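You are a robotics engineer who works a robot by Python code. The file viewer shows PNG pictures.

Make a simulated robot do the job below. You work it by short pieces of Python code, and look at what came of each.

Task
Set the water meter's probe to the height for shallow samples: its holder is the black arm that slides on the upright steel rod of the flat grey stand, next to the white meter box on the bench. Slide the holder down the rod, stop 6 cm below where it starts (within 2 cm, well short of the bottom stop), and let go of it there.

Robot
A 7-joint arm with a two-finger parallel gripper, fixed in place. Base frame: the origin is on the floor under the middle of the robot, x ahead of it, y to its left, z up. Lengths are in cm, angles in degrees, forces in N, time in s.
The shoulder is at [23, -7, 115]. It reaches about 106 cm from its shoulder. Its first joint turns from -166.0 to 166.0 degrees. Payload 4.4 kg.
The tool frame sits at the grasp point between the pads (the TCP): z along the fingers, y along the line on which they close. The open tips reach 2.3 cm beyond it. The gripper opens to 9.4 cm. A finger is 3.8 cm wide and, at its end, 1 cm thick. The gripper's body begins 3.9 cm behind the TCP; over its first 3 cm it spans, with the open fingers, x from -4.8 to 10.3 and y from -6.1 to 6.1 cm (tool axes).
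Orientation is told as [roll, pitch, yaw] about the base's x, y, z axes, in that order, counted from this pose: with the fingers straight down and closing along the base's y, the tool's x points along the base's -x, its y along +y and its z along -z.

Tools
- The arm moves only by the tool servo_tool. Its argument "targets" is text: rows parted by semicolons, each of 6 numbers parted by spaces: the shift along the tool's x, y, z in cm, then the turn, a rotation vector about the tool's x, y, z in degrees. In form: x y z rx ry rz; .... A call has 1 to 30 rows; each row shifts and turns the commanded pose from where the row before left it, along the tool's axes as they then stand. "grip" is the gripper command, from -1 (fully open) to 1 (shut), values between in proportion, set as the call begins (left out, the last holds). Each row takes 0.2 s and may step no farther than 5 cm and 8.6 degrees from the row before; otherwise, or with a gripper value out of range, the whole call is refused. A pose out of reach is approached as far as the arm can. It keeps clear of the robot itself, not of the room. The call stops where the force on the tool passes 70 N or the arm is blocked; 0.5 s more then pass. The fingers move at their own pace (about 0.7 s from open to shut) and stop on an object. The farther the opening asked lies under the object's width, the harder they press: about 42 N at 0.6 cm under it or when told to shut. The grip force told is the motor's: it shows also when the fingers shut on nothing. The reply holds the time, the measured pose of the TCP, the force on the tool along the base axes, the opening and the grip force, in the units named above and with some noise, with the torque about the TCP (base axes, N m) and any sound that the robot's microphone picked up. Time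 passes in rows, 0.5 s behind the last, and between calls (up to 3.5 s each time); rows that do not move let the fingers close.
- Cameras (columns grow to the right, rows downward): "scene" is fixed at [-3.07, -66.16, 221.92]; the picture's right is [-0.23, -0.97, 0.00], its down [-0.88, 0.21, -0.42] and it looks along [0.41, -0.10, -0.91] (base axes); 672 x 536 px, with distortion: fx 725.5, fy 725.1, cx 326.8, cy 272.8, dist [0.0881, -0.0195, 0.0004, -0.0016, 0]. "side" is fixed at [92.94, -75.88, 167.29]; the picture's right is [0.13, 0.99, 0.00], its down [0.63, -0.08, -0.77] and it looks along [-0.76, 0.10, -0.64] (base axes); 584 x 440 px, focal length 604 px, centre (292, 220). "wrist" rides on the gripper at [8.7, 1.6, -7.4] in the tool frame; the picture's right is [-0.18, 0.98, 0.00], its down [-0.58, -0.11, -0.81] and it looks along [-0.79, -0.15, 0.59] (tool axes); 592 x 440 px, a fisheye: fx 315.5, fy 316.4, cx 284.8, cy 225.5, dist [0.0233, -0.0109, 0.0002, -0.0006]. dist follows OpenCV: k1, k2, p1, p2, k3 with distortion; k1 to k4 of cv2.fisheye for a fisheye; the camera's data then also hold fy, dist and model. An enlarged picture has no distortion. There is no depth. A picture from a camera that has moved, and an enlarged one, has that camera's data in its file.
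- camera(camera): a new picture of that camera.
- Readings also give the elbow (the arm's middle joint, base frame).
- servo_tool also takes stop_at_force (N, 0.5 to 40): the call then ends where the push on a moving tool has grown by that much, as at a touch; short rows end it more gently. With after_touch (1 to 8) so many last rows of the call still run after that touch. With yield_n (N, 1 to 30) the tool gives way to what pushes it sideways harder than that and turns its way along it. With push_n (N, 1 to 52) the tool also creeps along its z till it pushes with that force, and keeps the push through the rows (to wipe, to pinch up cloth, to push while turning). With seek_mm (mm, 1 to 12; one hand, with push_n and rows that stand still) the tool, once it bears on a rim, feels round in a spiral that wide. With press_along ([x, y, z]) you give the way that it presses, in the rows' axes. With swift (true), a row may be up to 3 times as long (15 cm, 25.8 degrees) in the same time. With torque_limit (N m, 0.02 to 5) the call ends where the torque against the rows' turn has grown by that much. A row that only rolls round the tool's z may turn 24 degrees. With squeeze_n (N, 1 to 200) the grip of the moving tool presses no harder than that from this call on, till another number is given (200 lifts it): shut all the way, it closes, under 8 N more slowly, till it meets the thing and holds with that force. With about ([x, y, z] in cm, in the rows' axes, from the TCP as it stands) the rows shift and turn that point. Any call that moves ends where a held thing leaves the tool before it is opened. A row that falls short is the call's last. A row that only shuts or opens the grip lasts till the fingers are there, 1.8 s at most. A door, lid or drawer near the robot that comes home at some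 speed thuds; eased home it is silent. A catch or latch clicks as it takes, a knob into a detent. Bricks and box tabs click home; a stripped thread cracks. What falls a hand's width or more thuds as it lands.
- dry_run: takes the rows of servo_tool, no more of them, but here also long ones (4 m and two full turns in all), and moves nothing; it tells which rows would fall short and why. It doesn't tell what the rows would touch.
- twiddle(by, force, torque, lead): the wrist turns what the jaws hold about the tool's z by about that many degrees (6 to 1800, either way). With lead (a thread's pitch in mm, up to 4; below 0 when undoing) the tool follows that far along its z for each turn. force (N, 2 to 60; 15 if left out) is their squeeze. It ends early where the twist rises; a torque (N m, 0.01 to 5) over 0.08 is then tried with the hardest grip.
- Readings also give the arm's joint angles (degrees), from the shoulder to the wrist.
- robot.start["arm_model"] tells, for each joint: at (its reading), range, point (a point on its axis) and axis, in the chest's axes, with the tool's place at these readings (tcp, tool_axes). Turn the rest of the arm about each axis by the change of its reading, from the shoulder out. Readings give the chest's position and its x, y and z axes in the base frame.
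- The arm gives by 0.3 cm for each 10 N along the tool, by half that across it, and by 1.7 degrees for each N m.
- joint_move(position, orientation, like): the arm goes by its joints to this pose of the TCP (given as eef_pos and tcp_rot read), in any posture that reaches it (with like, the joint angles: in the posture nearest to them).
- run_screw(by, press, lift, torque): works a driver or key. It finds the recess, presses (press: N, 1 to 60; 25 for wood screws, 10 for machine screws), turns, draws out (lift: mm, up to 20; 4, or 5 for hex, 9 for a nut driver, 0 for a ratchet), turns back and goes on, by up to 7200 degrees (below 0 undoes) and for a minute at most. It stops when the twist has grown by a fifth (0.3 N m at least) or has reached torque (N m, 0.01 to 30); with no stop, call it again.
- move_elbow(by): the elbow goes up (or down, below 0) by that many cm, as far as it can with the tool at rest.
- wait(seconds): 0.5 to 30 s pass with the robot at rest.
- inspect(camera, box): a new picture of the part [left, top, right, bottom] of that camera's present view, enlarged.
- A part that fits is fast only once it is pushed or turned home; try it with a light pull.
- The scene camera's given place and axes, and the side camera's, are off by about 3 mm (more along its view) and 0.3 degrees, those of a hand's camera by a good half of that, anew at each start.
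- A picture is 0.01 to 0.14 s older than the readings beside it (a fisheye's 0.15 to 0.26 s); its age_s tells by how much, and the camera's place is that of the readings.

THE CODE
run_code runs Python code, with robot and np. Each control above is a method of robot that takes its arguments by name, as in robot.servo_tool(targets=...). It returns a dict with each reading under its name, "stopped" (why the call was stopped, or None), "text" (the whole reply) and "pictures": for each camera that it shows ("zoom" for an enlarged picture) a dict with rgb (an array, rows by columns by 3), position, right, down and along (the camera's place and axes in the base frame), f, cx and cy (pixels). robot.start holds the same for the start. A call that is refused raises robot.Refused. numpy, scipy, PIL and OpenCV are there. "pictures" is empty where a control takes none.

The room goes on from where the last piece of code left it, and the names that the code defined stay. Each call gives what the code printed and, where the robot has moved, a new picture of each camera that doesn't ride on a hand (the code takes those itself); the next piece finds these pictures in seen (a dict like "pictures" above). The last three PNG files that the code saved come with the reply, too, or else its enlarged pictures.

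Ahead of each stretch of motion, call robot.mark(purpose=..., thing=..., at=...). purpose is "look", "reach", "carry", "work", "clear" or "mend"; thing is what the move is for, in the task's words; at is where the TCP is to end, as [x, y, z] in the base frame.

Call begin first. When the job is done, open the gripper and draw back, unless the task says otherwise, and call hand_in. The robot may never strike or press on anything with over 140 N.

Request:
begin()

```text
The code runs in /workdir/runs/start0.
time_s: 0.0
eef_pos: [31.68, -44.51, 127.99]
tcp_rot: [0.0, 0.1, 0.0]
ft_force: [0.0, 0.1, -0.2]
ft_torque: [0.04, -0.02, 0.02]
gripper_width: 9.38
grip_force: 0.0
joint angles: [76.4, -5.0, -0.5, 123.4, -0.1, 61.6, -76.9]
elbow: [23.1, -7.4, 161.47]
chest position: [23.14, -0.03, 114.96]
chest axes: [[1.0, 0.0, -0.0008], [0.0, 1.0, 0.0006], [0.0008, -0.0006, 1.0]]
at 0 s; pictures: scene, side
```

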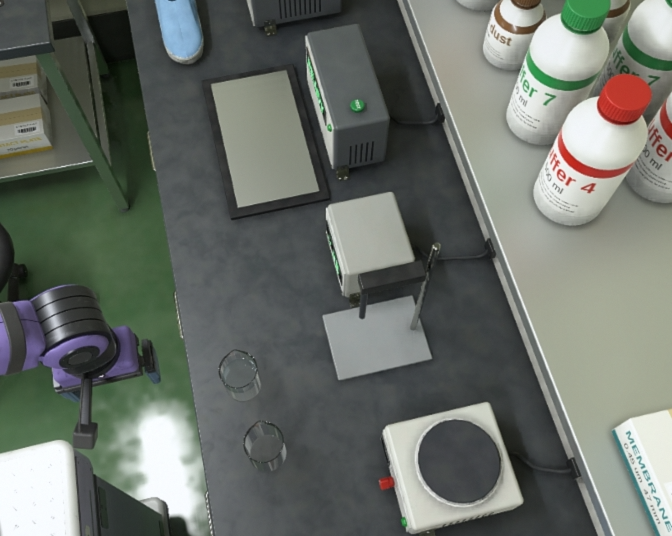

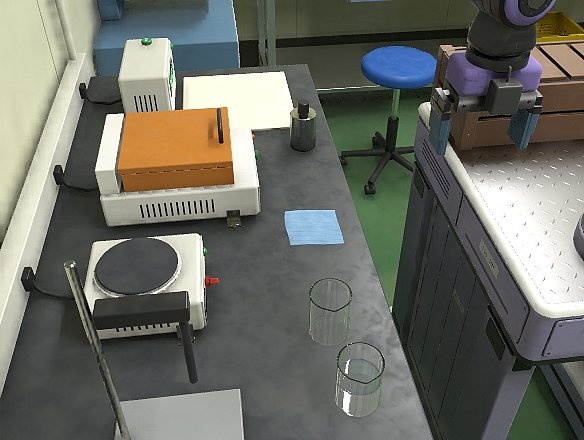

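```python
from PIL import Image
print(robot.start.keys())
print(robot.start['arm_model'])
for k,p in robot.start['pictures'].items():
    print(k,{a:b for a,b in p.items() if a!='rgb'})
z1=robot.inspect(camera='scene',box=[310,220,470,390])['pictures']['zoom']
z2=robot.inspect(camera='side',box=[40,245,260,440])['pictures']['zoom']
w=robot.camera(camera='wrist')['pictures']['wrist']
for n,p in [('z1',z1),('z2',z2),('w',w)]:
    Image.fromarray(p['rgb']).save(n+'.png'); print(p['rgb'].shape,{a:b for a,b in p.items() if a!='rgb'})
```

```text
dict_keys(['stopped', 'text', 'time_s', 'eef_pos', 'tcp_rot', 'ft_force', 'ft_torque', 'gripper_width', 'grip_force', 'joint angles', 'elbow', 'chest position', 'chest axes', 'pictures', 'arm_model'])
{'at': [76.43, -5.04, -0.55, 123.42, -0.06, 61.63, -76.94], 'range': [[-164.0, 164.0], [-84.0, 118.0], [-147.0, 147.0], [2.0, 147.0], [-164.0, 164.0], [-115.0, 115.0], [-172.0, 172.0]], 'point': [[-0.08, -6.94, -15.95], [-0.1, -6.93, 0.05], [-0.4, -5.73, 13.99], [-0.16, -6.98, 46.88], [2.92, -20.26, 44.28], [8.52, -44.38, 30.93], [8.53, -44.38, 23.93]], 'axis': [[0.0008, -0.0006, -1.0], [0.9721, 0.2347, 0.0007], [-0.0215, 0.086, 0.9961], [0.9743, 0.2255, 0.0015], [0.1992, -0.8574, -0.4746], [0.9741, 0.2259, 0.0006], [0.0008, -0.0006, -1.0]], 'slides': [False, False, False, False, False, False, False], 'tcp': [8.53, -44.39, 13.23], 'tool_axes': [[-1.0, 0.0, -0.0008], [0.0, 1.0, -0.0006], [0.0008, -0.0006, -1.0]]}
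scene {'position': array([ -3.07, -66.16, 221.92]), 'right': array([-0.2286, -0.9735,  0.    ]), 'down': array([-0.8813,  0.207 , -0.4249]), 'along': array([ 0.4136, -0.0971, -0.9053]), 'f': 725.5, 'cx': 326.8, 'cy': 272.8, 'fy': 725.1, 'dist': array([ 0.0881, -0.0195,  0.0004, -0.0016,  0.    ]), 'model': 'radial', 'age_s': 0.101}
wrist {'position': array([ 23.14, -42.8 , 135.49]), 'right': array([0.1857, 0.9826, 0.0019]), 'down': array([ 0.5825, -0.1116,  0.8051]), 'along': array([ 0.7914, -0.1483, -0.5931]), 'f': 315.5, 'cx': 284.8, 'cy': 225.5, 'fy': 316.4, 'dist': array([ 0.0233, -0.0109,  0.0002, -0.0006]), 'model': 'fisheye', 'age_s': 0.187}
side {'position': array([ 92.94, -75.88, 167.29]), 'right': array([0.1258, 0.9921, 0.    ]), 'down': array([ 0.6348, -0.0805, -0.7685]), 'along': array([-0.7624,  0.0967, -0.6398]), 'f': 604.4, 'cx': 292.0, 'cy': 220.0, 'age_s': 0.119}
(538, 672, 3) {'position': array([ -3.07, -66.16, 221.92]), 'right': array([-0.2286, -0.9735,  0.    ]), 'down': array([-0.8813,  0.207 , -0.4249]), 'along': array([ 0.4136, -0.0971, -0.9053]), 'f': 2297.5, 'cx': 136.3, 'cy': 167.1, 'age_s': 0.101}
(440, 584, 3) {'position': array([ 92.94, -75.88, 167.29]), 'right': array([0.1258, 0.9921, 0.    ]), 'down': array([ 0.6348, -0.0805, -0.7685]), 'along': array([-0.7624,  0.0967, -0.6398]), 'f': 1363.9, 'cx': 612.4, 'cy': -56.4, 'age_s': 0.119}
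(440, 592, 3) {'position': array([ 23.14, -42.8 , 135.49]), 'right': array([0.1857, 0.9826, 0.0019]), 'down': array([ 0.5825, -0.1116,  0.8051]), 'along': array([ 0.7914, -0.1483, -0.5931]), 'f': 315.5, 'cx': 284.8, 'cy': 225.5, 'fy': 316.4, 'dist': array([ 0.0233, -0.0109,  0.0002, -0.0006]), 'model': 'fisheye', 'age_s': 0.187}
at 0 s; pictures: z1.png, z2.png, w.png
```

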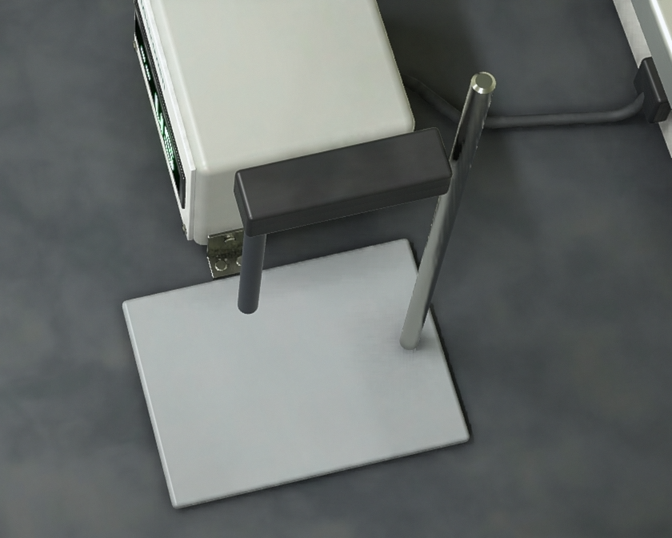

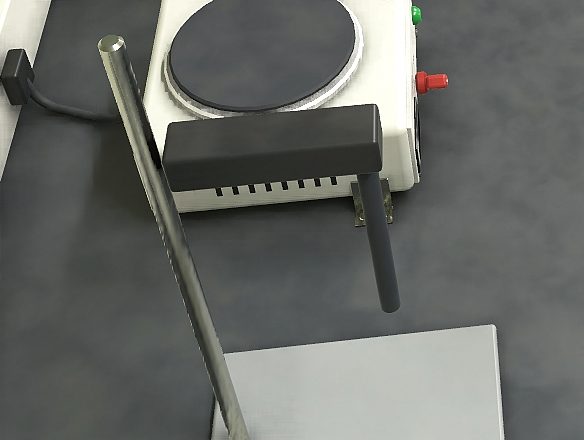

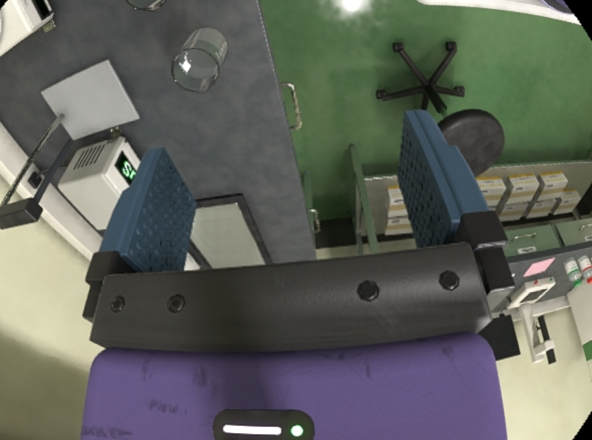

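```python
def ray(p,u,v):
    d=p['along']+p['right']*(u-p['cx'])/p['f']+p['down']*(v-p['cy'])/p.get('fy',p['f'])
    return np.array(p['position']),d/np.linalg.norm(d)
def tri(*rs):
    A=np.zeros((3,3));b=np.zeros(3)
    for o,d in rs:
        M=np.eye(3)-np.outer(d,d);A+=M;b+=M@o
    x=np.linalg.solve(A,b)
    return x.round(2),[round(float(np.linalg.norm(np.cross(x-o,d))),2) for o,d in rs]
def proj(p,X):
    d=np.array(X)-p['position'];z=d@p['along']
    return np.array([p['cx']+p['f']*(d@p['right'])/z,p['cy']+p.get('fy',p['f'])*(d@p['down'])/z])
for n,a,b in [('rodtop',(484,82),(111,43)),('probe',(247,308),(391,308)),('++',(236,170),(381,143)),('+-',(437,127),(163,163)),('--',(451,175),(166,123)),('-+',(248,221),(377,103)),('base-+',(174,506),(495,324))]:
    print(n,tri(ray(z1,*a),ray(z2,*b)))
a1=robot.inspect(camera='scene',box=[345,235,455,325])['pictures']['zoom']
a2=robot.inspect(camera='side',box=[55,250,215,390])['pictures']['zoom']
a3=robot.inspect(camera='wrist',box=[0,50,180,240])['pictures']['zoom']
for n,p in [('a1',a1),('a2',a2),('a3',a3)]:
    Image.fromarray(p['rgb']).resize((p['rgb'].shape[1]*2,p['rgb'].shape[0]*2),Image.BICUBIC).save(n+'.png')
```

```text
rodtop (array([ 43.13, -94.13, 121.92]), [0.36, 0.36])
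probe (array([ 43.07, -83.2 ,  98.62]), [0.34, 0.34])
++ (array([ 44.56, -82.16, 114.71]), [0.45, 0.45])
+- (array([ 44.52, -93.02, 114.7 ]), [0.37, 0.37])
-- (array([ 41.75, -93.08, 114.67]), [0.24, 0.24])
-+ (array([ 41.67, -82.23, 114.65]), [0.29, 0.29])
base-+ (array([ 36.22, -77.34,  86.1 ]), [0.4, 0.4])
at 0 s; pictures: a1.png, a2.png, a3.png
```

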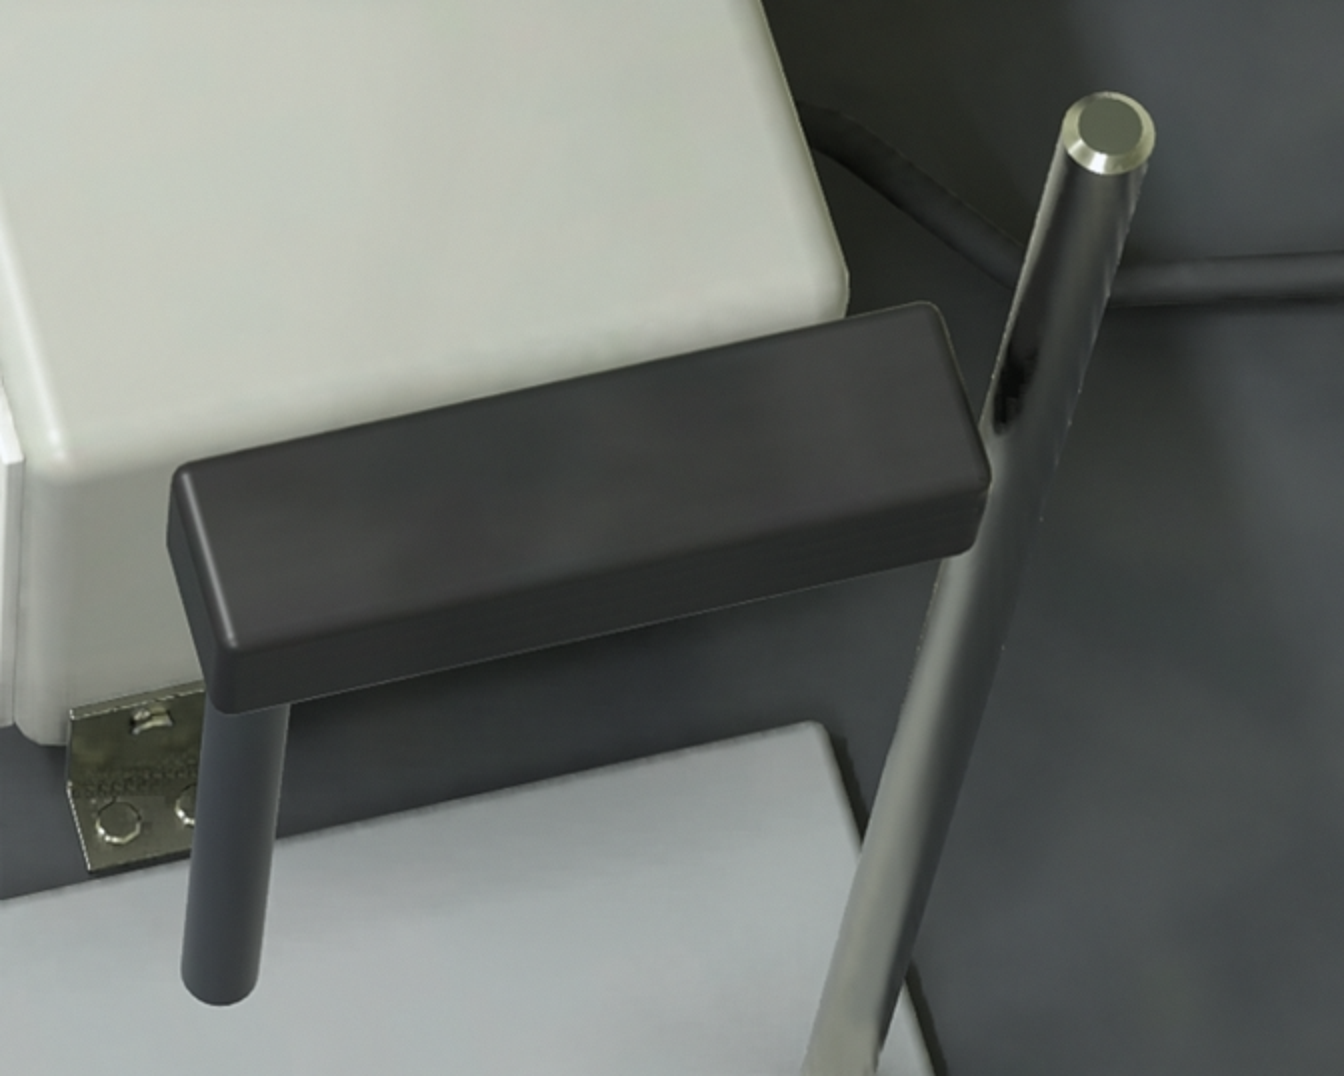

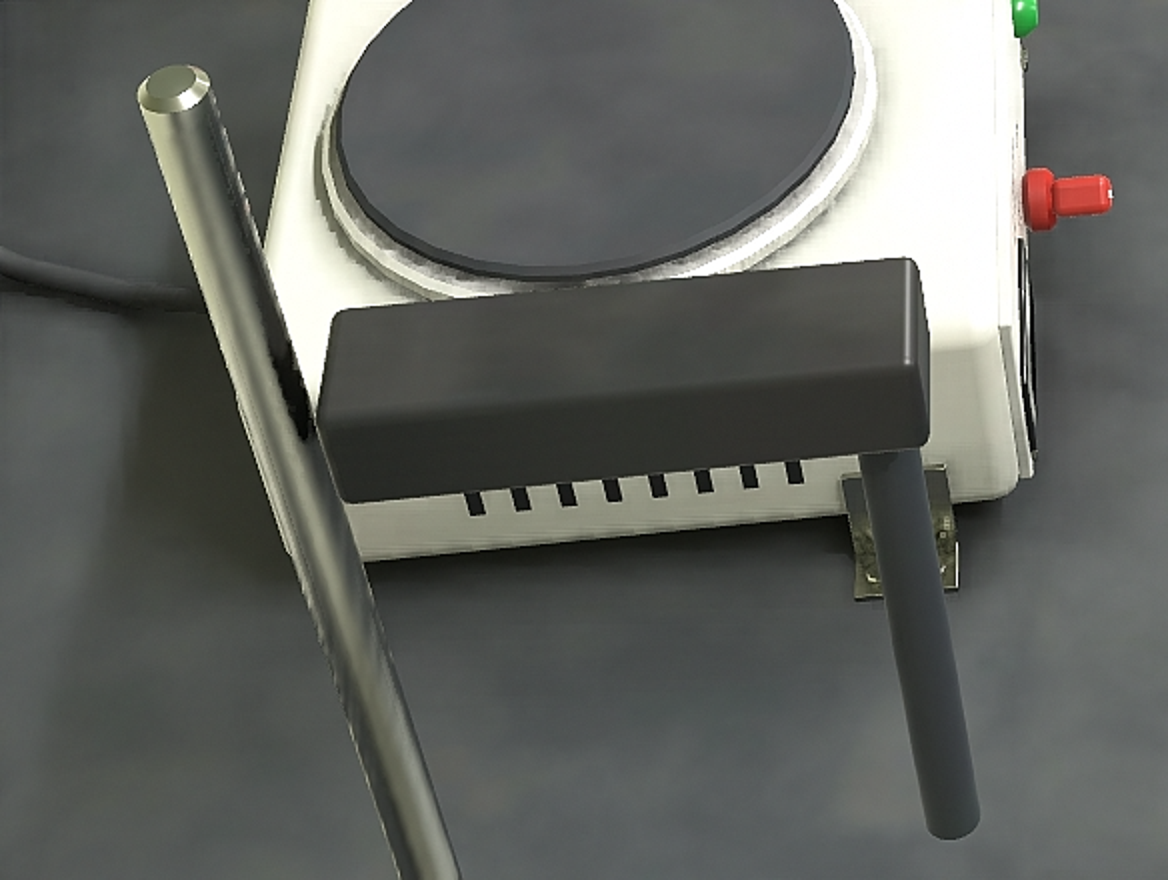

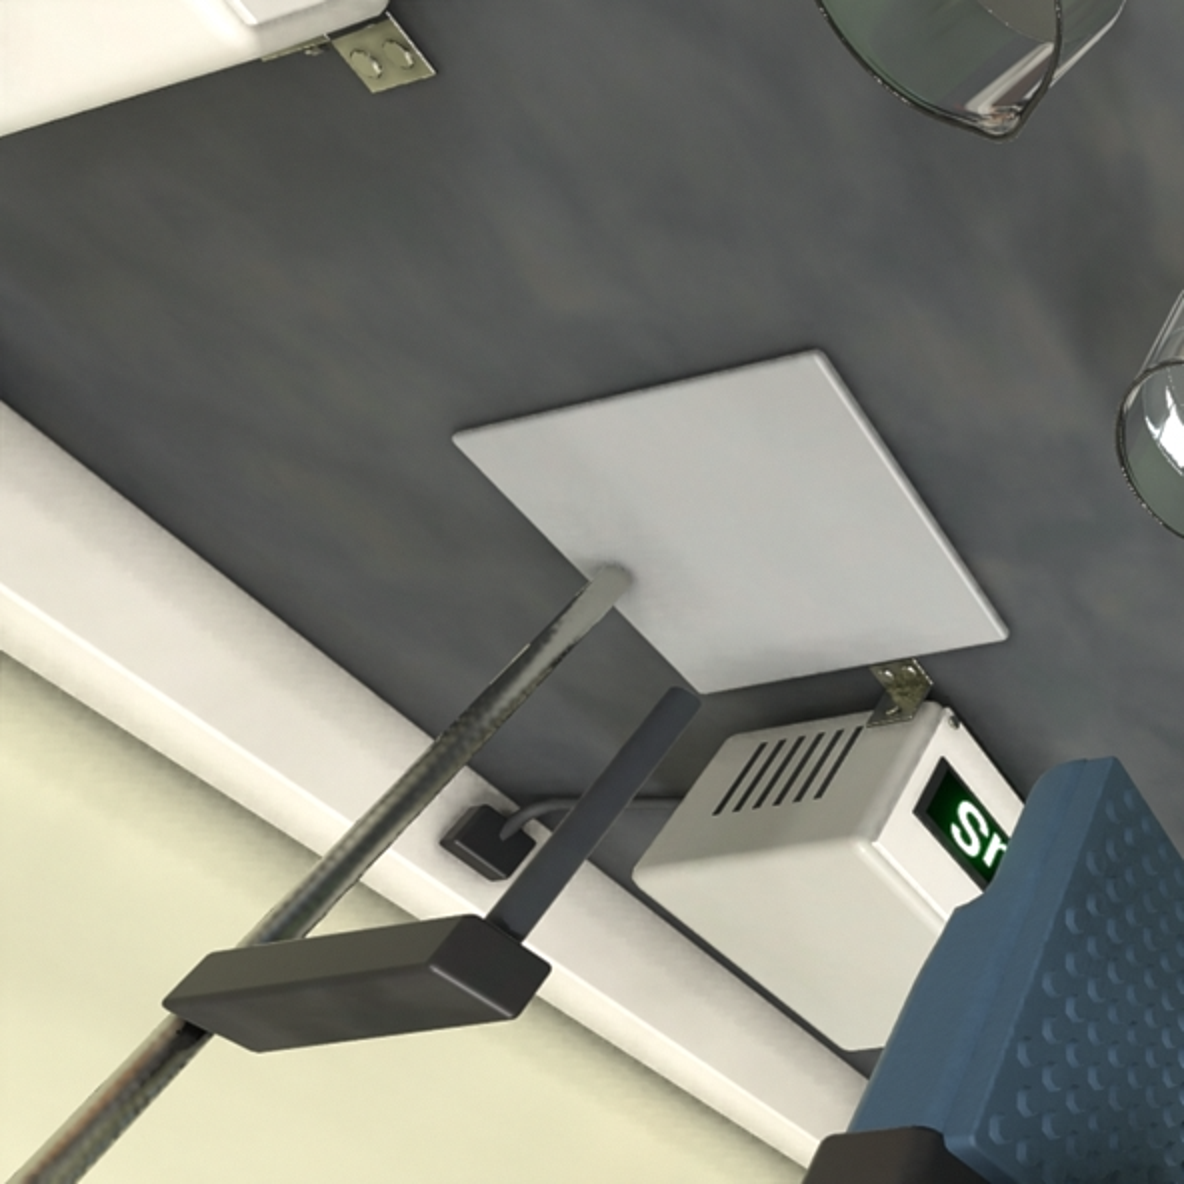

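```python
def r2(p,u,v): return ray(p,u/2-0.25,v/2-0.25)
pts={'rodtop':((1109,124),(174,82),None),
'probe':((220,975),(953,822),(684,700)),
'++top':((181,470),(910,364),(516,1015)),
'-+top':((230,645),(908,261),(436,967)),
'--top':((986,485),(338,313),(167,1002)),
'+-top':((932,305),(322,420),(258,1049)),
'++bot':((169,545),(926,441),(549,968)),
'-+bot':((219,711),None,(474,916)),
}
for n,v in pts.items():
    print(n,tri(*[r2(p,*q) for p,q in zip((a1,a2,a3),v) if q]), tri(*[r2(p,*q) for p,q in zip((a2,a3),v[1:]) if q]) if all(v[1:]) else '')
print('rod base',tri(ray(z1,409,343),r2(a3,612,580)))
print('meter top -+',tri(r2(a1,58,452),r2(a3,866,846)))
print('meter top --',tri(r2(a1,840,280),r2(a3,637,877)))
s=robot.start['pictures']['scene']
for uv in [(410,0),(510,268),(612,536)]:
    o,d=ray(s,*uv)
    print(uv,[ (o+d*(z-o[2])/d[2]).round(1) for z in (120,130,140,150,160)])
b1=robot.inspect(camera='scene',box=[336,0,672,536])['pictures']['zoom']
b2=robot.inspect(camera='side',box=[400,0,584,170])['pictures']['zoom']
b3=robot.inspect(camera='scene',box=[0,260,220,470])['pictures']['zoom']
```

```text
rodtop (array([ 43.15, -94.09, 122.1 ]), [0.36, 0.36]) 
probe (array([ 43.02, -83.19,  98.45]), [0.49, 0.32, 0.24]) (array([ 42.86, -82.89,  98.43]), [0.02, 0.02])
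++top (array([ 44.38, -82.31, 114.21]), [0.49, 0.35, 0.34]) (array([ 44.13, -81.99, 114.13]), [0.13, 0.13])
-+top (array([ 41.74, -82.34, 114.22]), [0.44, 0.32, 0.32]) (array([ 41.53, -82.03, 114.16]), [0.15, 0.15])
--top (array([ 41.64, -93.03, 114.16]), [0.48, 0.34, 0.31]) (array([ 41.43, -92.73, 114.07]), [0.13, 0.13])
+-top (array([ 44.35, -93.03, 114.23]), [0.54, 0.37, 0.33]) (array([ 44.09, -92.71, 114.11]), [0.09, 0.09])
++bot (array([ 44.32, -82.24, 112.1 ]), [0.41, 0.29, 0.24]) (array([ 44.14, -81.96, 112.05]), [0.07, 0.07])
-+bot (array([ 42.06, -82.78, 111.48]), [0.12, 0.12]) 
rod base (array([ 43.26, -94.86,  85.16]), [0.18, 0.18])
meter top -+ (array([ 53.47, -83.71,  96.  ]), [0.03, 0.03])
meter top -- (array([ 53.21, -96.76,  96.29]), [0.25, 0.25])
(410, 0) [array([  95.2, -105.3,  120. ]), array([  85.6, -101.5,  130. ]), array([ 75.9, -97.7, 140. ]), array([ 66.3, -93.8, 150. ]), array([ 56.6, -90. , 160. ])]
(510, 268) [array([  37.8, -105. ,  120. ]), array([  33.8, -101.2,  130. ]), array([ 29.8, -97.4, 140. ]), array([ 25.8, -93.6, 150. ]), array([ 21.7, -89.8, 160. ])]
(612, 536) [array([  -2.7, -105.1,  120. ]), array([  -2.7, -101.3,  130. ]), array([ -2.8, -97.4, 140. ]), array([ -2.8, -93.6, 150. ]), array([ -2.8, -89.8, 160. ])]
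at 0 s; pictures: 008_zoom.png, 009_zoom.png, 010_zoom.png
```

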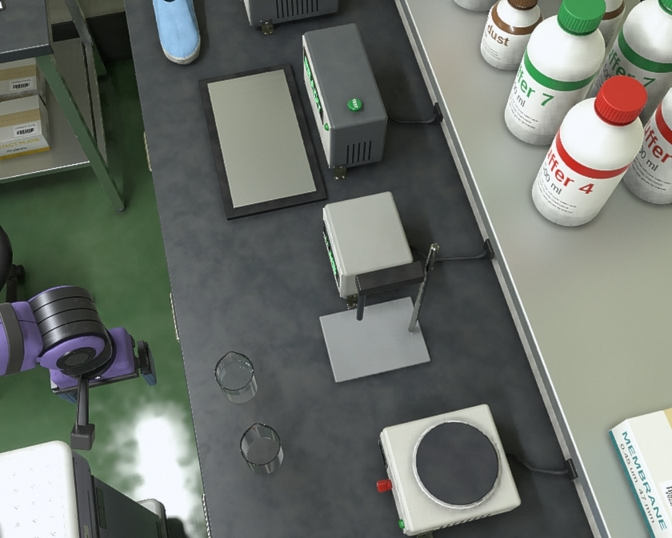

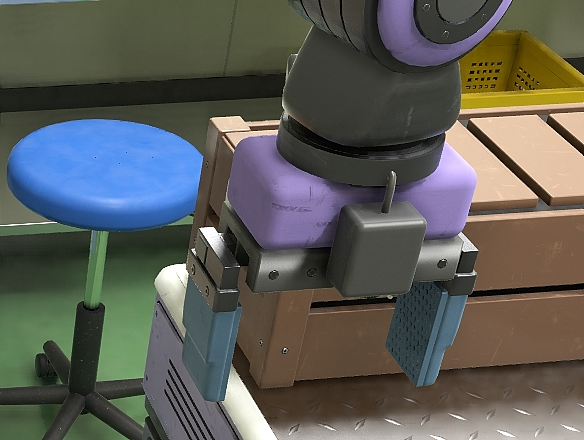

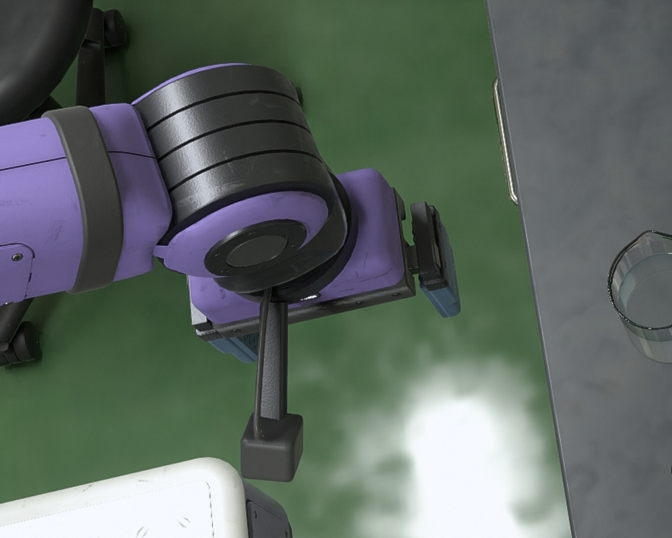

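```python
from scipy.spatial.transform import Rotation as Ro
R0=np.diag([-1.,1,-1])
def pose(r): return np.array(r['eef_pos'],float),Ro.from_euler('xyz',r['tcp_rot'],degrees=True).as_matrix()@R0
def rows(p,R,wps):
    out=[]
    for q,Q in wps:
        d=R.T@(q-p); w=Ro.from_matrix(R.T@Q).as_rotvec(degrees=True)
        assert np.linalg.norm(d)<5 and np.linalg.norm(w)<8.6,(d,w)
        out.append(' '.join('%.3f'%v for v in [*d,*w])); p,R=q,Q
    return '; '.join(out)
def ease(n,a=0.25):
    t=(np.arange(n)+.5)/n; v=np.minimum(1,np.minimum(t,1-t)/a); return np.cumsum(v)/v.sum()
def slerp(A,B,s): return A@Ro.from_rotvec(Ro.from_matrix(A.T@B).as_rotvec()*s).as_matrix()
t=np.radians(20)
zt=np.array([0,-np.sin(t),-np.cos(t)]); xt=np.array([0,np.cos(t),-np.sin(t)])
Rg=np.column_stack([xt,np.cross(zt,xt),zt])
G=np.array([43.0,-85.8,113.2]); P=G-6.5*zt
p,R=pose(robot.start)
C=P-6*zt+np.array([0,5,0])
wps=[((1-s)**2*p+2*s*(1-s)*C+s*s*P,slerp(R,Rg,s)) for s in ease(19)]
T1=rows(p,R,wps)
print(P,Rg.round(2))
print(robot.dry_run(targets=T1+'; 0 0 6.5 0 0 0; '+' '.join('%.3f'%v for v in Rg.T@[0,0,-6])+' 0 0 0')['text'])
```

```text
[ 43.         -83.57686907 119.30800204] [[ 0.    1.    0.  ]
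 [ 0.94  0.   -0.34]
 [-0.34  0.   -0.94]]
every row is in reach
at 0 s; pictures: scene, side
```

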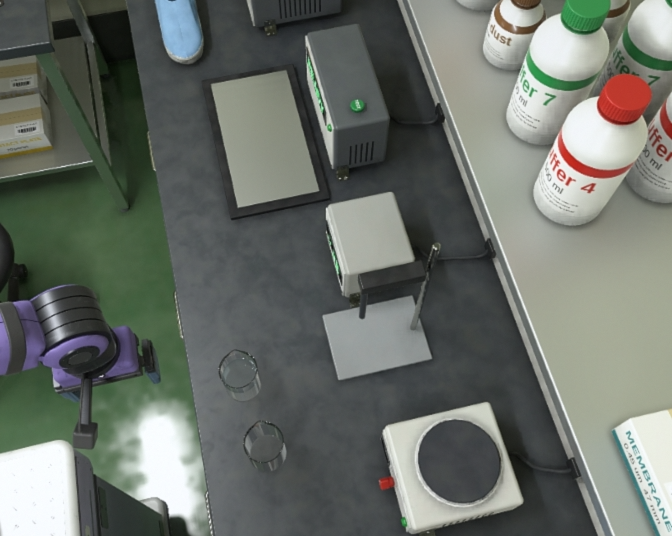

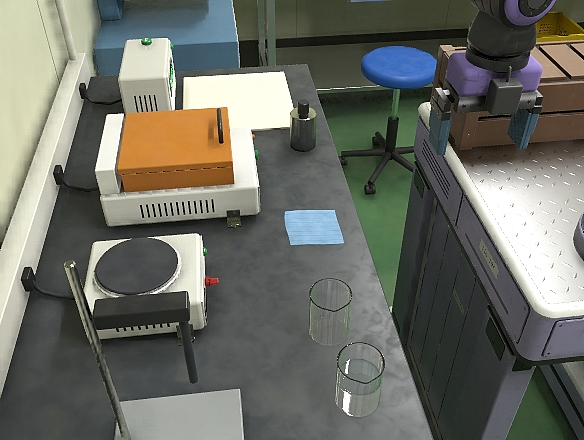

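```python
robot.mark(purpose='reach',thing="probe holder (black arm on the stand)",at=G.tolist())
r=robot.servo_tool(targets=T1,grip=-0.6)
print(r['text'])
print(r['pictures'].keys())
w=robot.camera(camera='wrist')['pictures']['wrist']
Image.fromarray(w['rgb']).resize((1184,880),Image.BICUBIC).save('w.png')
```

```text
time_s: 4.9
eef_pos: [42.93, -83.65, 119.64]
tcp_rot: [0.1, -20.1, -90.0]
ft_force: [0.3, -0.3, 0.5]
ft_torque: [0.01, 0.0, 0.01]
gripper_width: 7.5
grip_force: 0.0
joint angles: [64.1, 41.0, -17.8, 72.2, 9.2, 48.6, 9.4]
elbow: [36.3, -37.52, 147.58]
joints allow a turn about the tool's z of: [190.0, -210.0]
chest position: [23.1, -0.15, 114.96]
chest axes: [[1.0, 0.0, -0.0011], [0.0, 1.0, 0.0014], [0.0011, -0.0014, 1.0]]
dict_keys([])
at 5 s; pictures: scene, side, w.png
```

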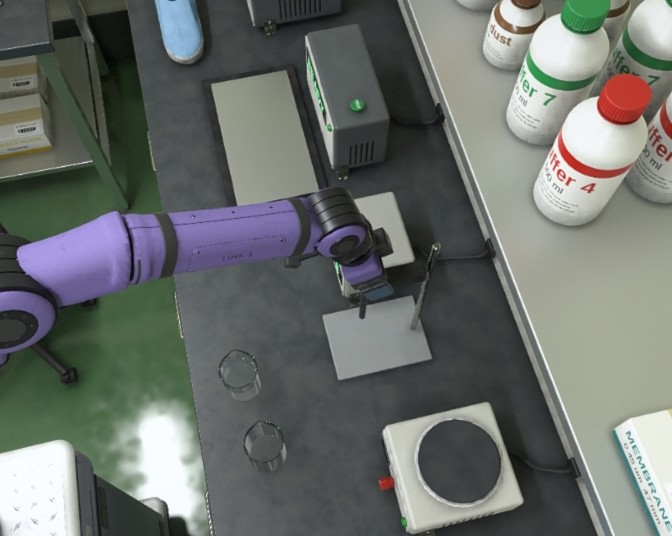

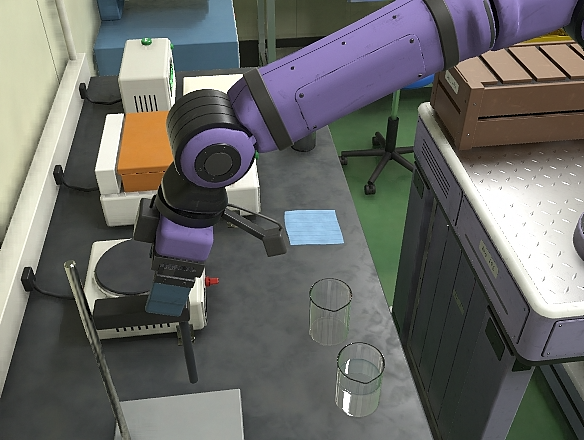

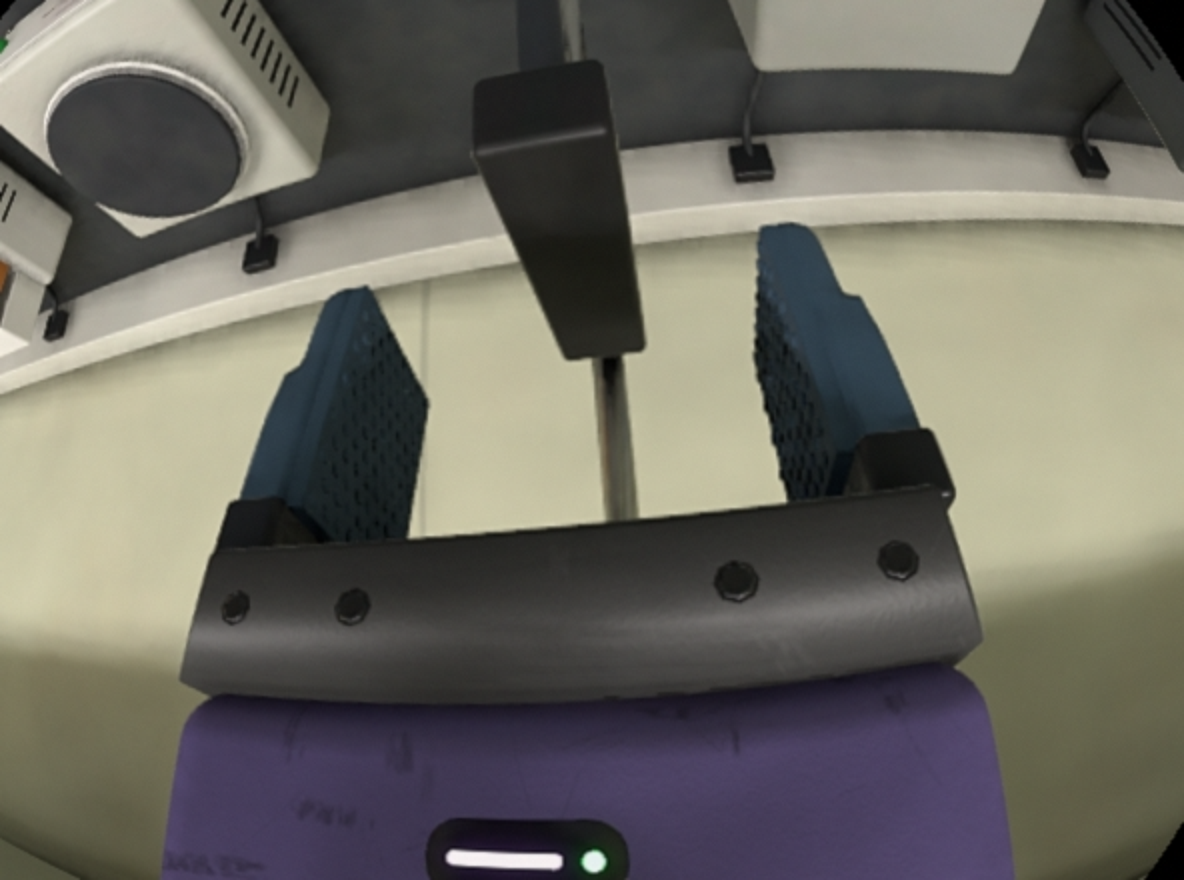

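```python
import cv2
def fray(p,u,v):
    K=np.array([[p['f'],0,p['cx']],[0,p['fy'],p['cy']],[0,0,1]])
    x,y=cv2.fisheye.undistortPoints(np.array([[[u/2-.25,v/2-.25]]],float),K,np.array(p['dist'],float))[0,0]
    d=p['along']+x*p['right']+y*p['down']; return np.array(p['position']),d/np.linalg.norm(d)
for n,q in {'++top':(608,127),'-+top':(478,153),'--top':(567,358),'+-top':(644,349),'++bot':(600,62)}.items():
    o,d=fray(w,*q)
    print(n,tri((o,d),*[r2(p,*k) for p,k in zip((a1,a2,a3),pts[n]) if k]), tri((o,d),r2(a2,*pts[n][1]),r2(a3,*pts[n][2])),(o+d*((-82.2 if n[1]=='+' else -92.9)-o[1])/d[1]).round(2))
p,R=pose(r)
for q in [(367,287),(761,228)]:
    o,d=fray(w,*q); o=R.T@(o-p); d=R.T@d; print(o+d*(2.3-o[2])/d[2])
```

```text
++top (array([ 44.41, -82.31, 114.18]), [0.09, 0.49, 0.37, 0.31]) (array([ 44.29, -82.06, 114.2 ]), [0.21, 0.18, 0.21]) [ 44.47 -82.2  114.2 ]
-+top (array([ 41.73, -82.33, 114.21]), [0.04, 0.46, 0.32, 0.3]) (array([ 41.63, -82.11, 114.21]), [0.15, 0.16, 0.2]) [ 41.74 -82.2  114.28]
--top (array([ 41.66, -93.03, 114.19]), [0.05, 0.46, 0.34, 0.33]) (array([ 41.57, -92.77, 114.19]), [0.21, 0.13, 0.23]) [ 41.71 -92.9  114.29]
+-top (array([ 44.38, -93.03, 114.24]), [0.07, 0.51, 0.39, 0.35]) (array([ 44.26, -92.73, 114.24]), [0.24, 0.11, 0.24]) [ 44.45 -92.9  114.33]
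++bot (array([ 44.38, -82.24, 112.07]), [0.14, 0.4, 0.33, 0.23]) (array([ 44.31, -82.03, 112.11]), [0.22, 0.14, 0.18]) [ 44.51 -82.2  112.04]
[ 1.89702335 -3.71812469  2.3       ]
[1.86504199 4.14240222 2.3       ]
at 5 s; pictures: none, as the robot has not moved
```

```python
p,R=pose(r)
G=np.array([42.98,-85.8,113.2])
robot.mark(purpose='reach',thing="probe holder (black arm on the stand)",at=G.tolist())
r=robot.servo_tool(targets=rows(p,R,[(p+(G-p)*s,R) for s in ease(6)]))
print(r['text'])
if r['stopped'] is None and np.linalg.norm(r['ft_force'])<4:
    r=robot.servo_tool(targets='0 0 0 0 0 0',grip=1)
    print(r['text'])
w=robot.camera(camera='wrist')['pictures']['wrist']
Image.fromarray(w['rgb']).save('w.png')
```

```text
time_s: 6.4
eef_pos: [42.93, -85.74, 113.18]
tcp_rot: [0.1, -20.0, -89.9]
ft_force: [-0.4, -0.7, 0.0]
ft_torque: [-0.03, 0.0, -0.01]
gripper_width: 7.5
grip_force: 0.1
joint angles: [65.4, 46.5, -16.9, 71.0, 10.3, 44.4, 8.8]
elbow: [37.29, -40.95, 144.12]
joints allow a turn about the tool's z of: [190.0, -210.0]
chest position: [23.1, -0.16, 114.96]
chest axes: [[1.0, 0.0, -0.0011], [0.0, 1.0, 0.0015], [0.0011, -0.0015, 1.0]]
time_s: 7.2
eef_pos: [43.07, -85.67, 113.2]
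tcp_rot: [0.0, -20.0, -89.9]
ft_force: [0.2, -0.9, 1.4]
mean force: [0.04, -0.3, 0.29]
ft_torque: [-0.02, -0.06, -0.02]
gripper_width: 2.95
grip_force: 40.9
joint angles: [65.3, 46.5, -16.9, 70.9, 10.3, 44.6, 8.8]
elbow: [37.14, -40.58, 144.51]
joints allow a turn about the tool's z of: [190.0, -210.0]
chest position: [23.1, -0.16, 114.96]
chest axes: [[1.0, 0.0, -0.0011], [0.0, 1.0, 0.0015], [0.0011, -0.0015, 1.0]]
at 7 s; pictures: scene, side, w.png
```

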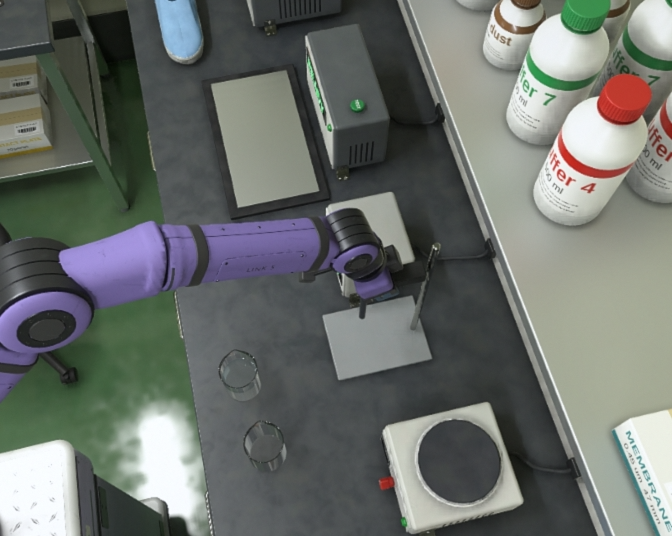

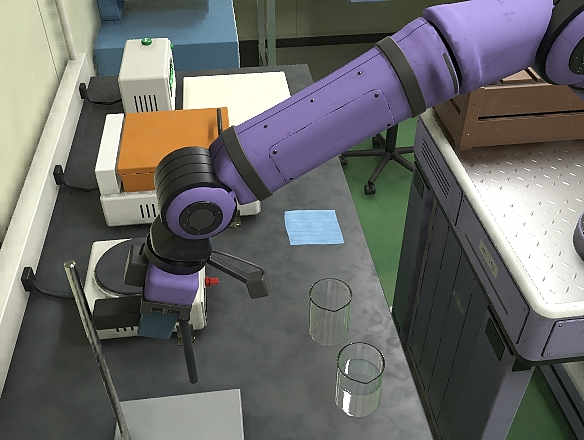

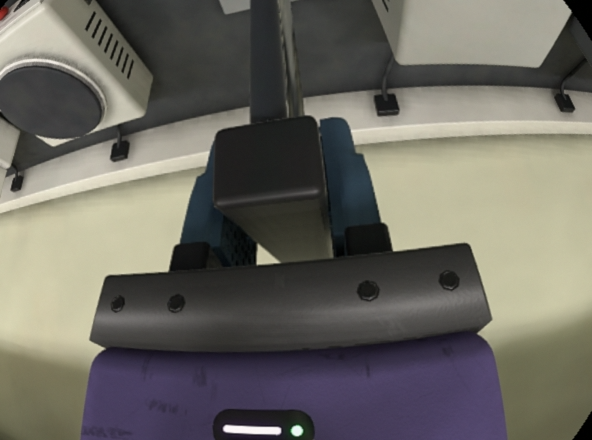

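```python
p,R=pose(r); pg=p.copy()
E=p+[0,0,-6.1]
robot.mark(purpose='work',thing="probe holder (black arm on the stand)",at=E.tolist())
r=robot.servo_tool(targets=rows(p,R,[(p+(E-p)*s,R) for s in ease(15,0.15)]),stop_at_force=30)
print(r['text'])
from PIL import ImageDraw
def check():
    out=[]
    for cam,box,ref,i in [('scene',[320,235,455,345],a1,0),('side',[45,255,245,440],a2,1)]:
        c=robot.inspect(camera=cam,box=box)['pictures']['zoom']
        im=Image.fromarray(c['rgb']).resize((c['rgb'].shape[1]*2,c['rgb'].shape[0]*2),Image.BICUBIC); dr=ImageDraw.Draw(im)
        for n,z0 in [('probe',98.45),('+-top',114.23),('rodtop',122.1)]:
            o,d=r2(ref,*pts[n][i]); X=o+d*(z0-o[2])/d[2]
            for dz,col in [(0,'yellow'),(4,'red'),(6,'lime'),(8,'red')][:1 if n=='rodtop' else 4]:
                u,v=proj(c,X-[0,0,dz])*2+.5; dr.ellipse([u-3,v-3,u+3,v+3],fill=col)
        im.save('c_'+cam+'.png'); out.append(c)
    return out
c1,c2=check()
```

```text
time_s: 10.5
eef_pos: [42.95, -85.66, 106.97]
tcp_rot: [0.0, -20.0, -90.0]
ft_force: [-0.3, 4.5, 0.4]
ft_torque: [-0.01, -0.53, 0.43]
gripper_width: 2.98
grip_force: 41.7
joint angles: [65.6, 50.0, -16.2, 73.3, 11.1, 38.8, 8.5]
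elbow: [37.73, -42.64, 141.9]
joints allow a turn about the tool's z of: [190.0, -220.0]
chest position: [23.1, -0.14, 114.96]
chest axes: [[1.0, 0.0, -0.001], [0.0, 1.0, 0.0013], [0.001, -0.0013, 1.0]]
at 11 s; pictures: scene, side, c_scene.png, c_side.png
```

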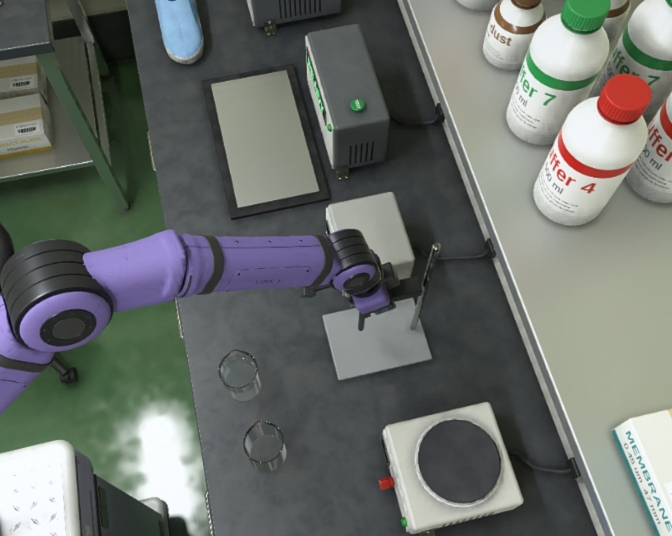

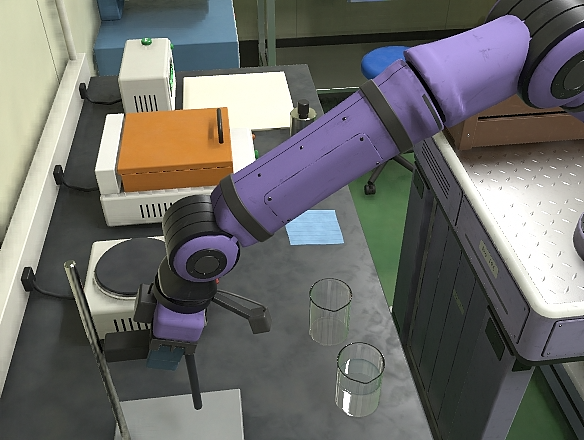

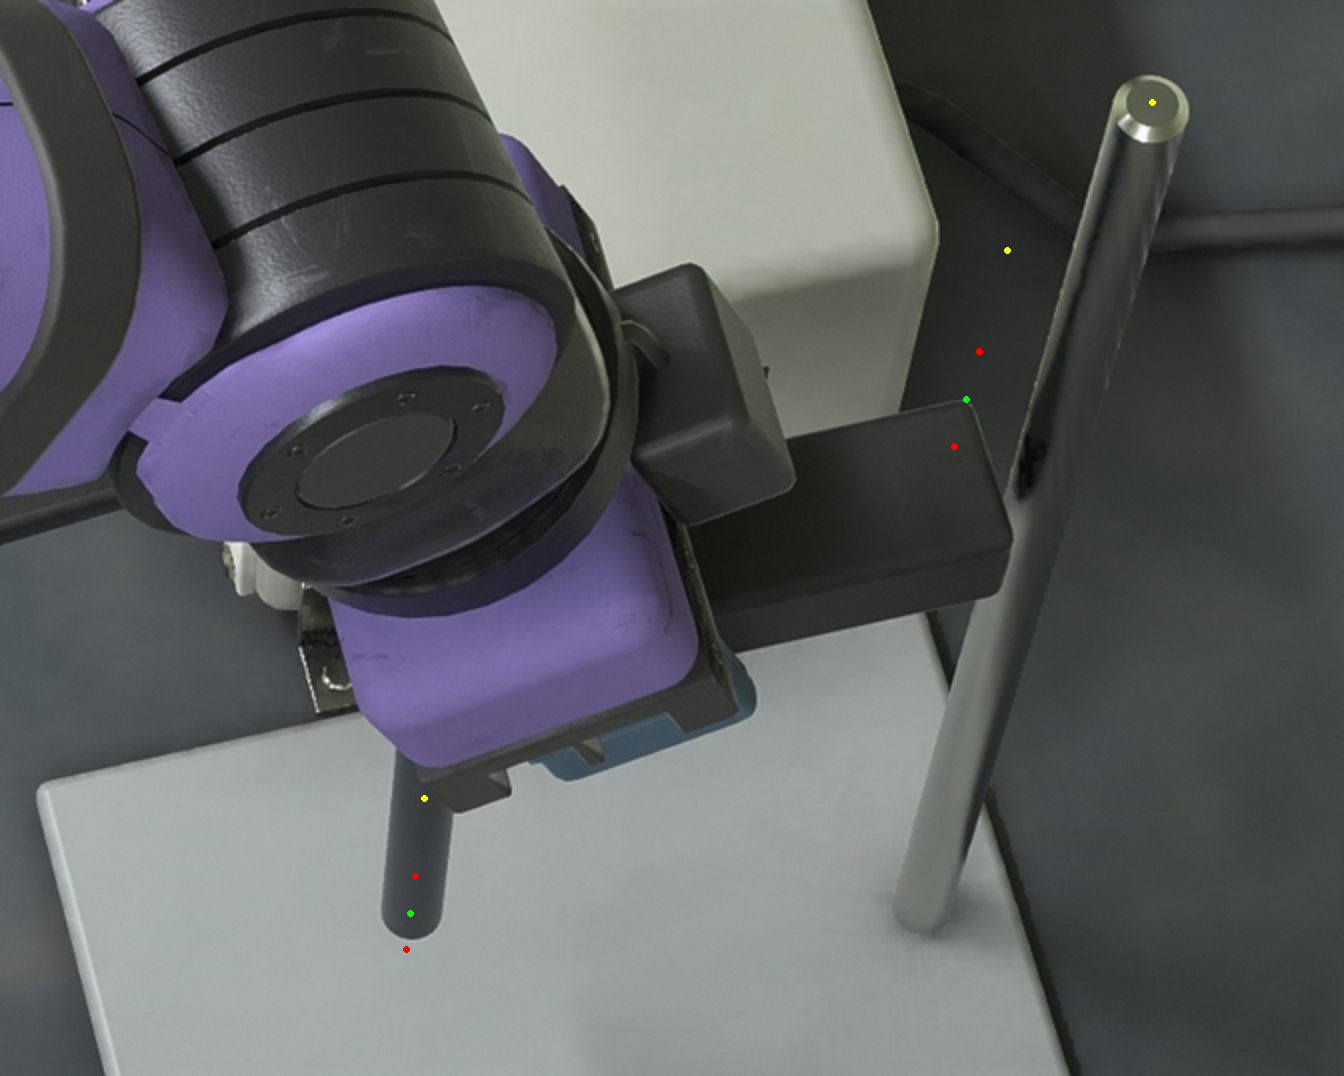

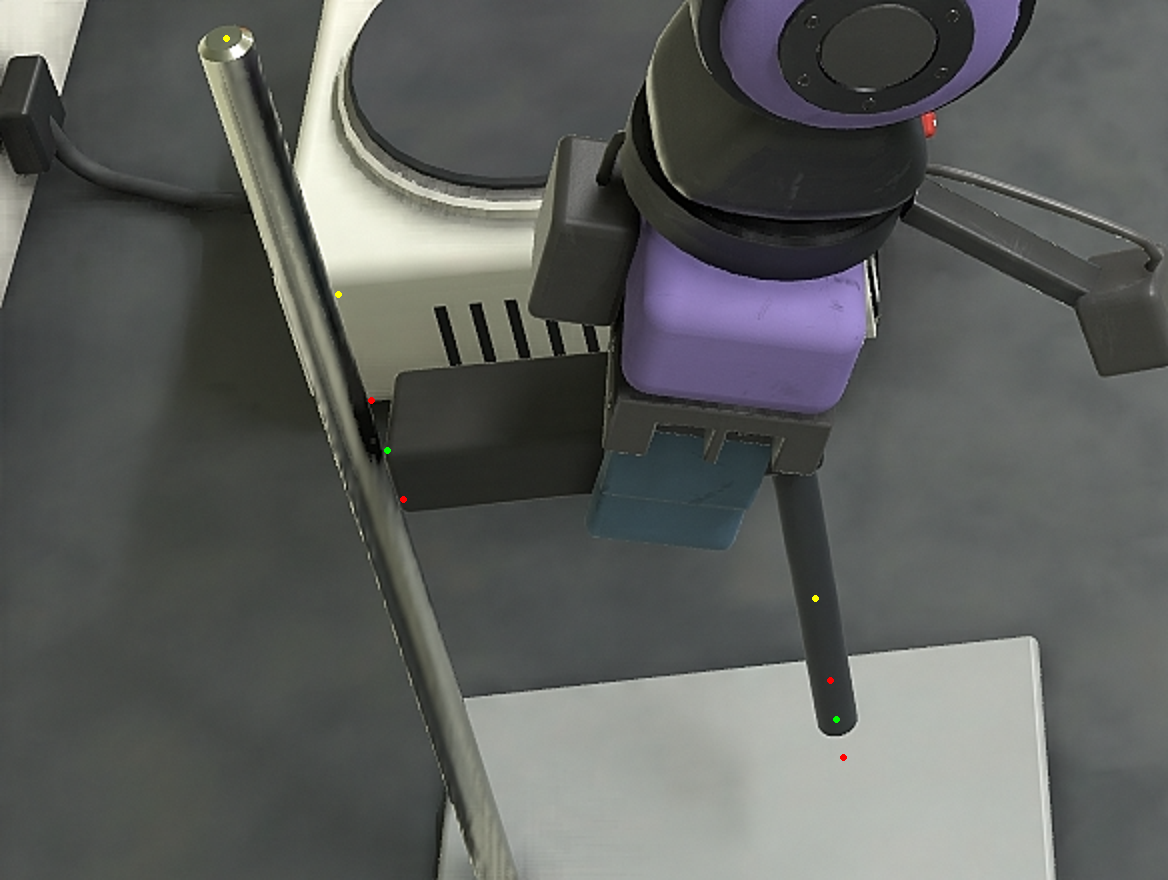

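```python
p,R=pose(r)
C=p-9*zt; E=p+[0,12,14]
robot.mark(purpose='clear',thing="probe holder (black arm on the stand)",at=E.tolist())
wps=[(p,R)]*3+[((1-s)**2*p+2*s*(1-s)*C+s*s*E,R) for s in ease(9)]
r=robot.servo_tool(targets=rows(p,R,wps),grip=-1)
print(r['text'])
robot.wait(seconds=1.5)
c1,c2=check()
```

```text
time_s: 14.6
eef_pos: [43.02, -73.62, 120.91]
tcp_rot: [-0.1, -20.0, -89.8]
ft_force: [1.0, -0.3, -0.2]
ft_torque: [-0.03, -0.02, 0.01]
gripper_width: 9.38
grip_force: 0.2
joint angles: [57.1, 29.2, -20.7, 91.3, 6.7, 42.0, 12.0]
elbow: [35.63, -29.59, 153.5]
joints allow a turn about the tool's z of: [200.0, -230.0]
chest position: [23.1, -0.13, 114.96]
chest axes: [[1.0, 0.0, -0.001], [0.0, 1.0, 0.0012], [0.001, -0.0012, 1.0]]
at 16 s; pictures: scene, side, c_scene.png, c_side.png
```

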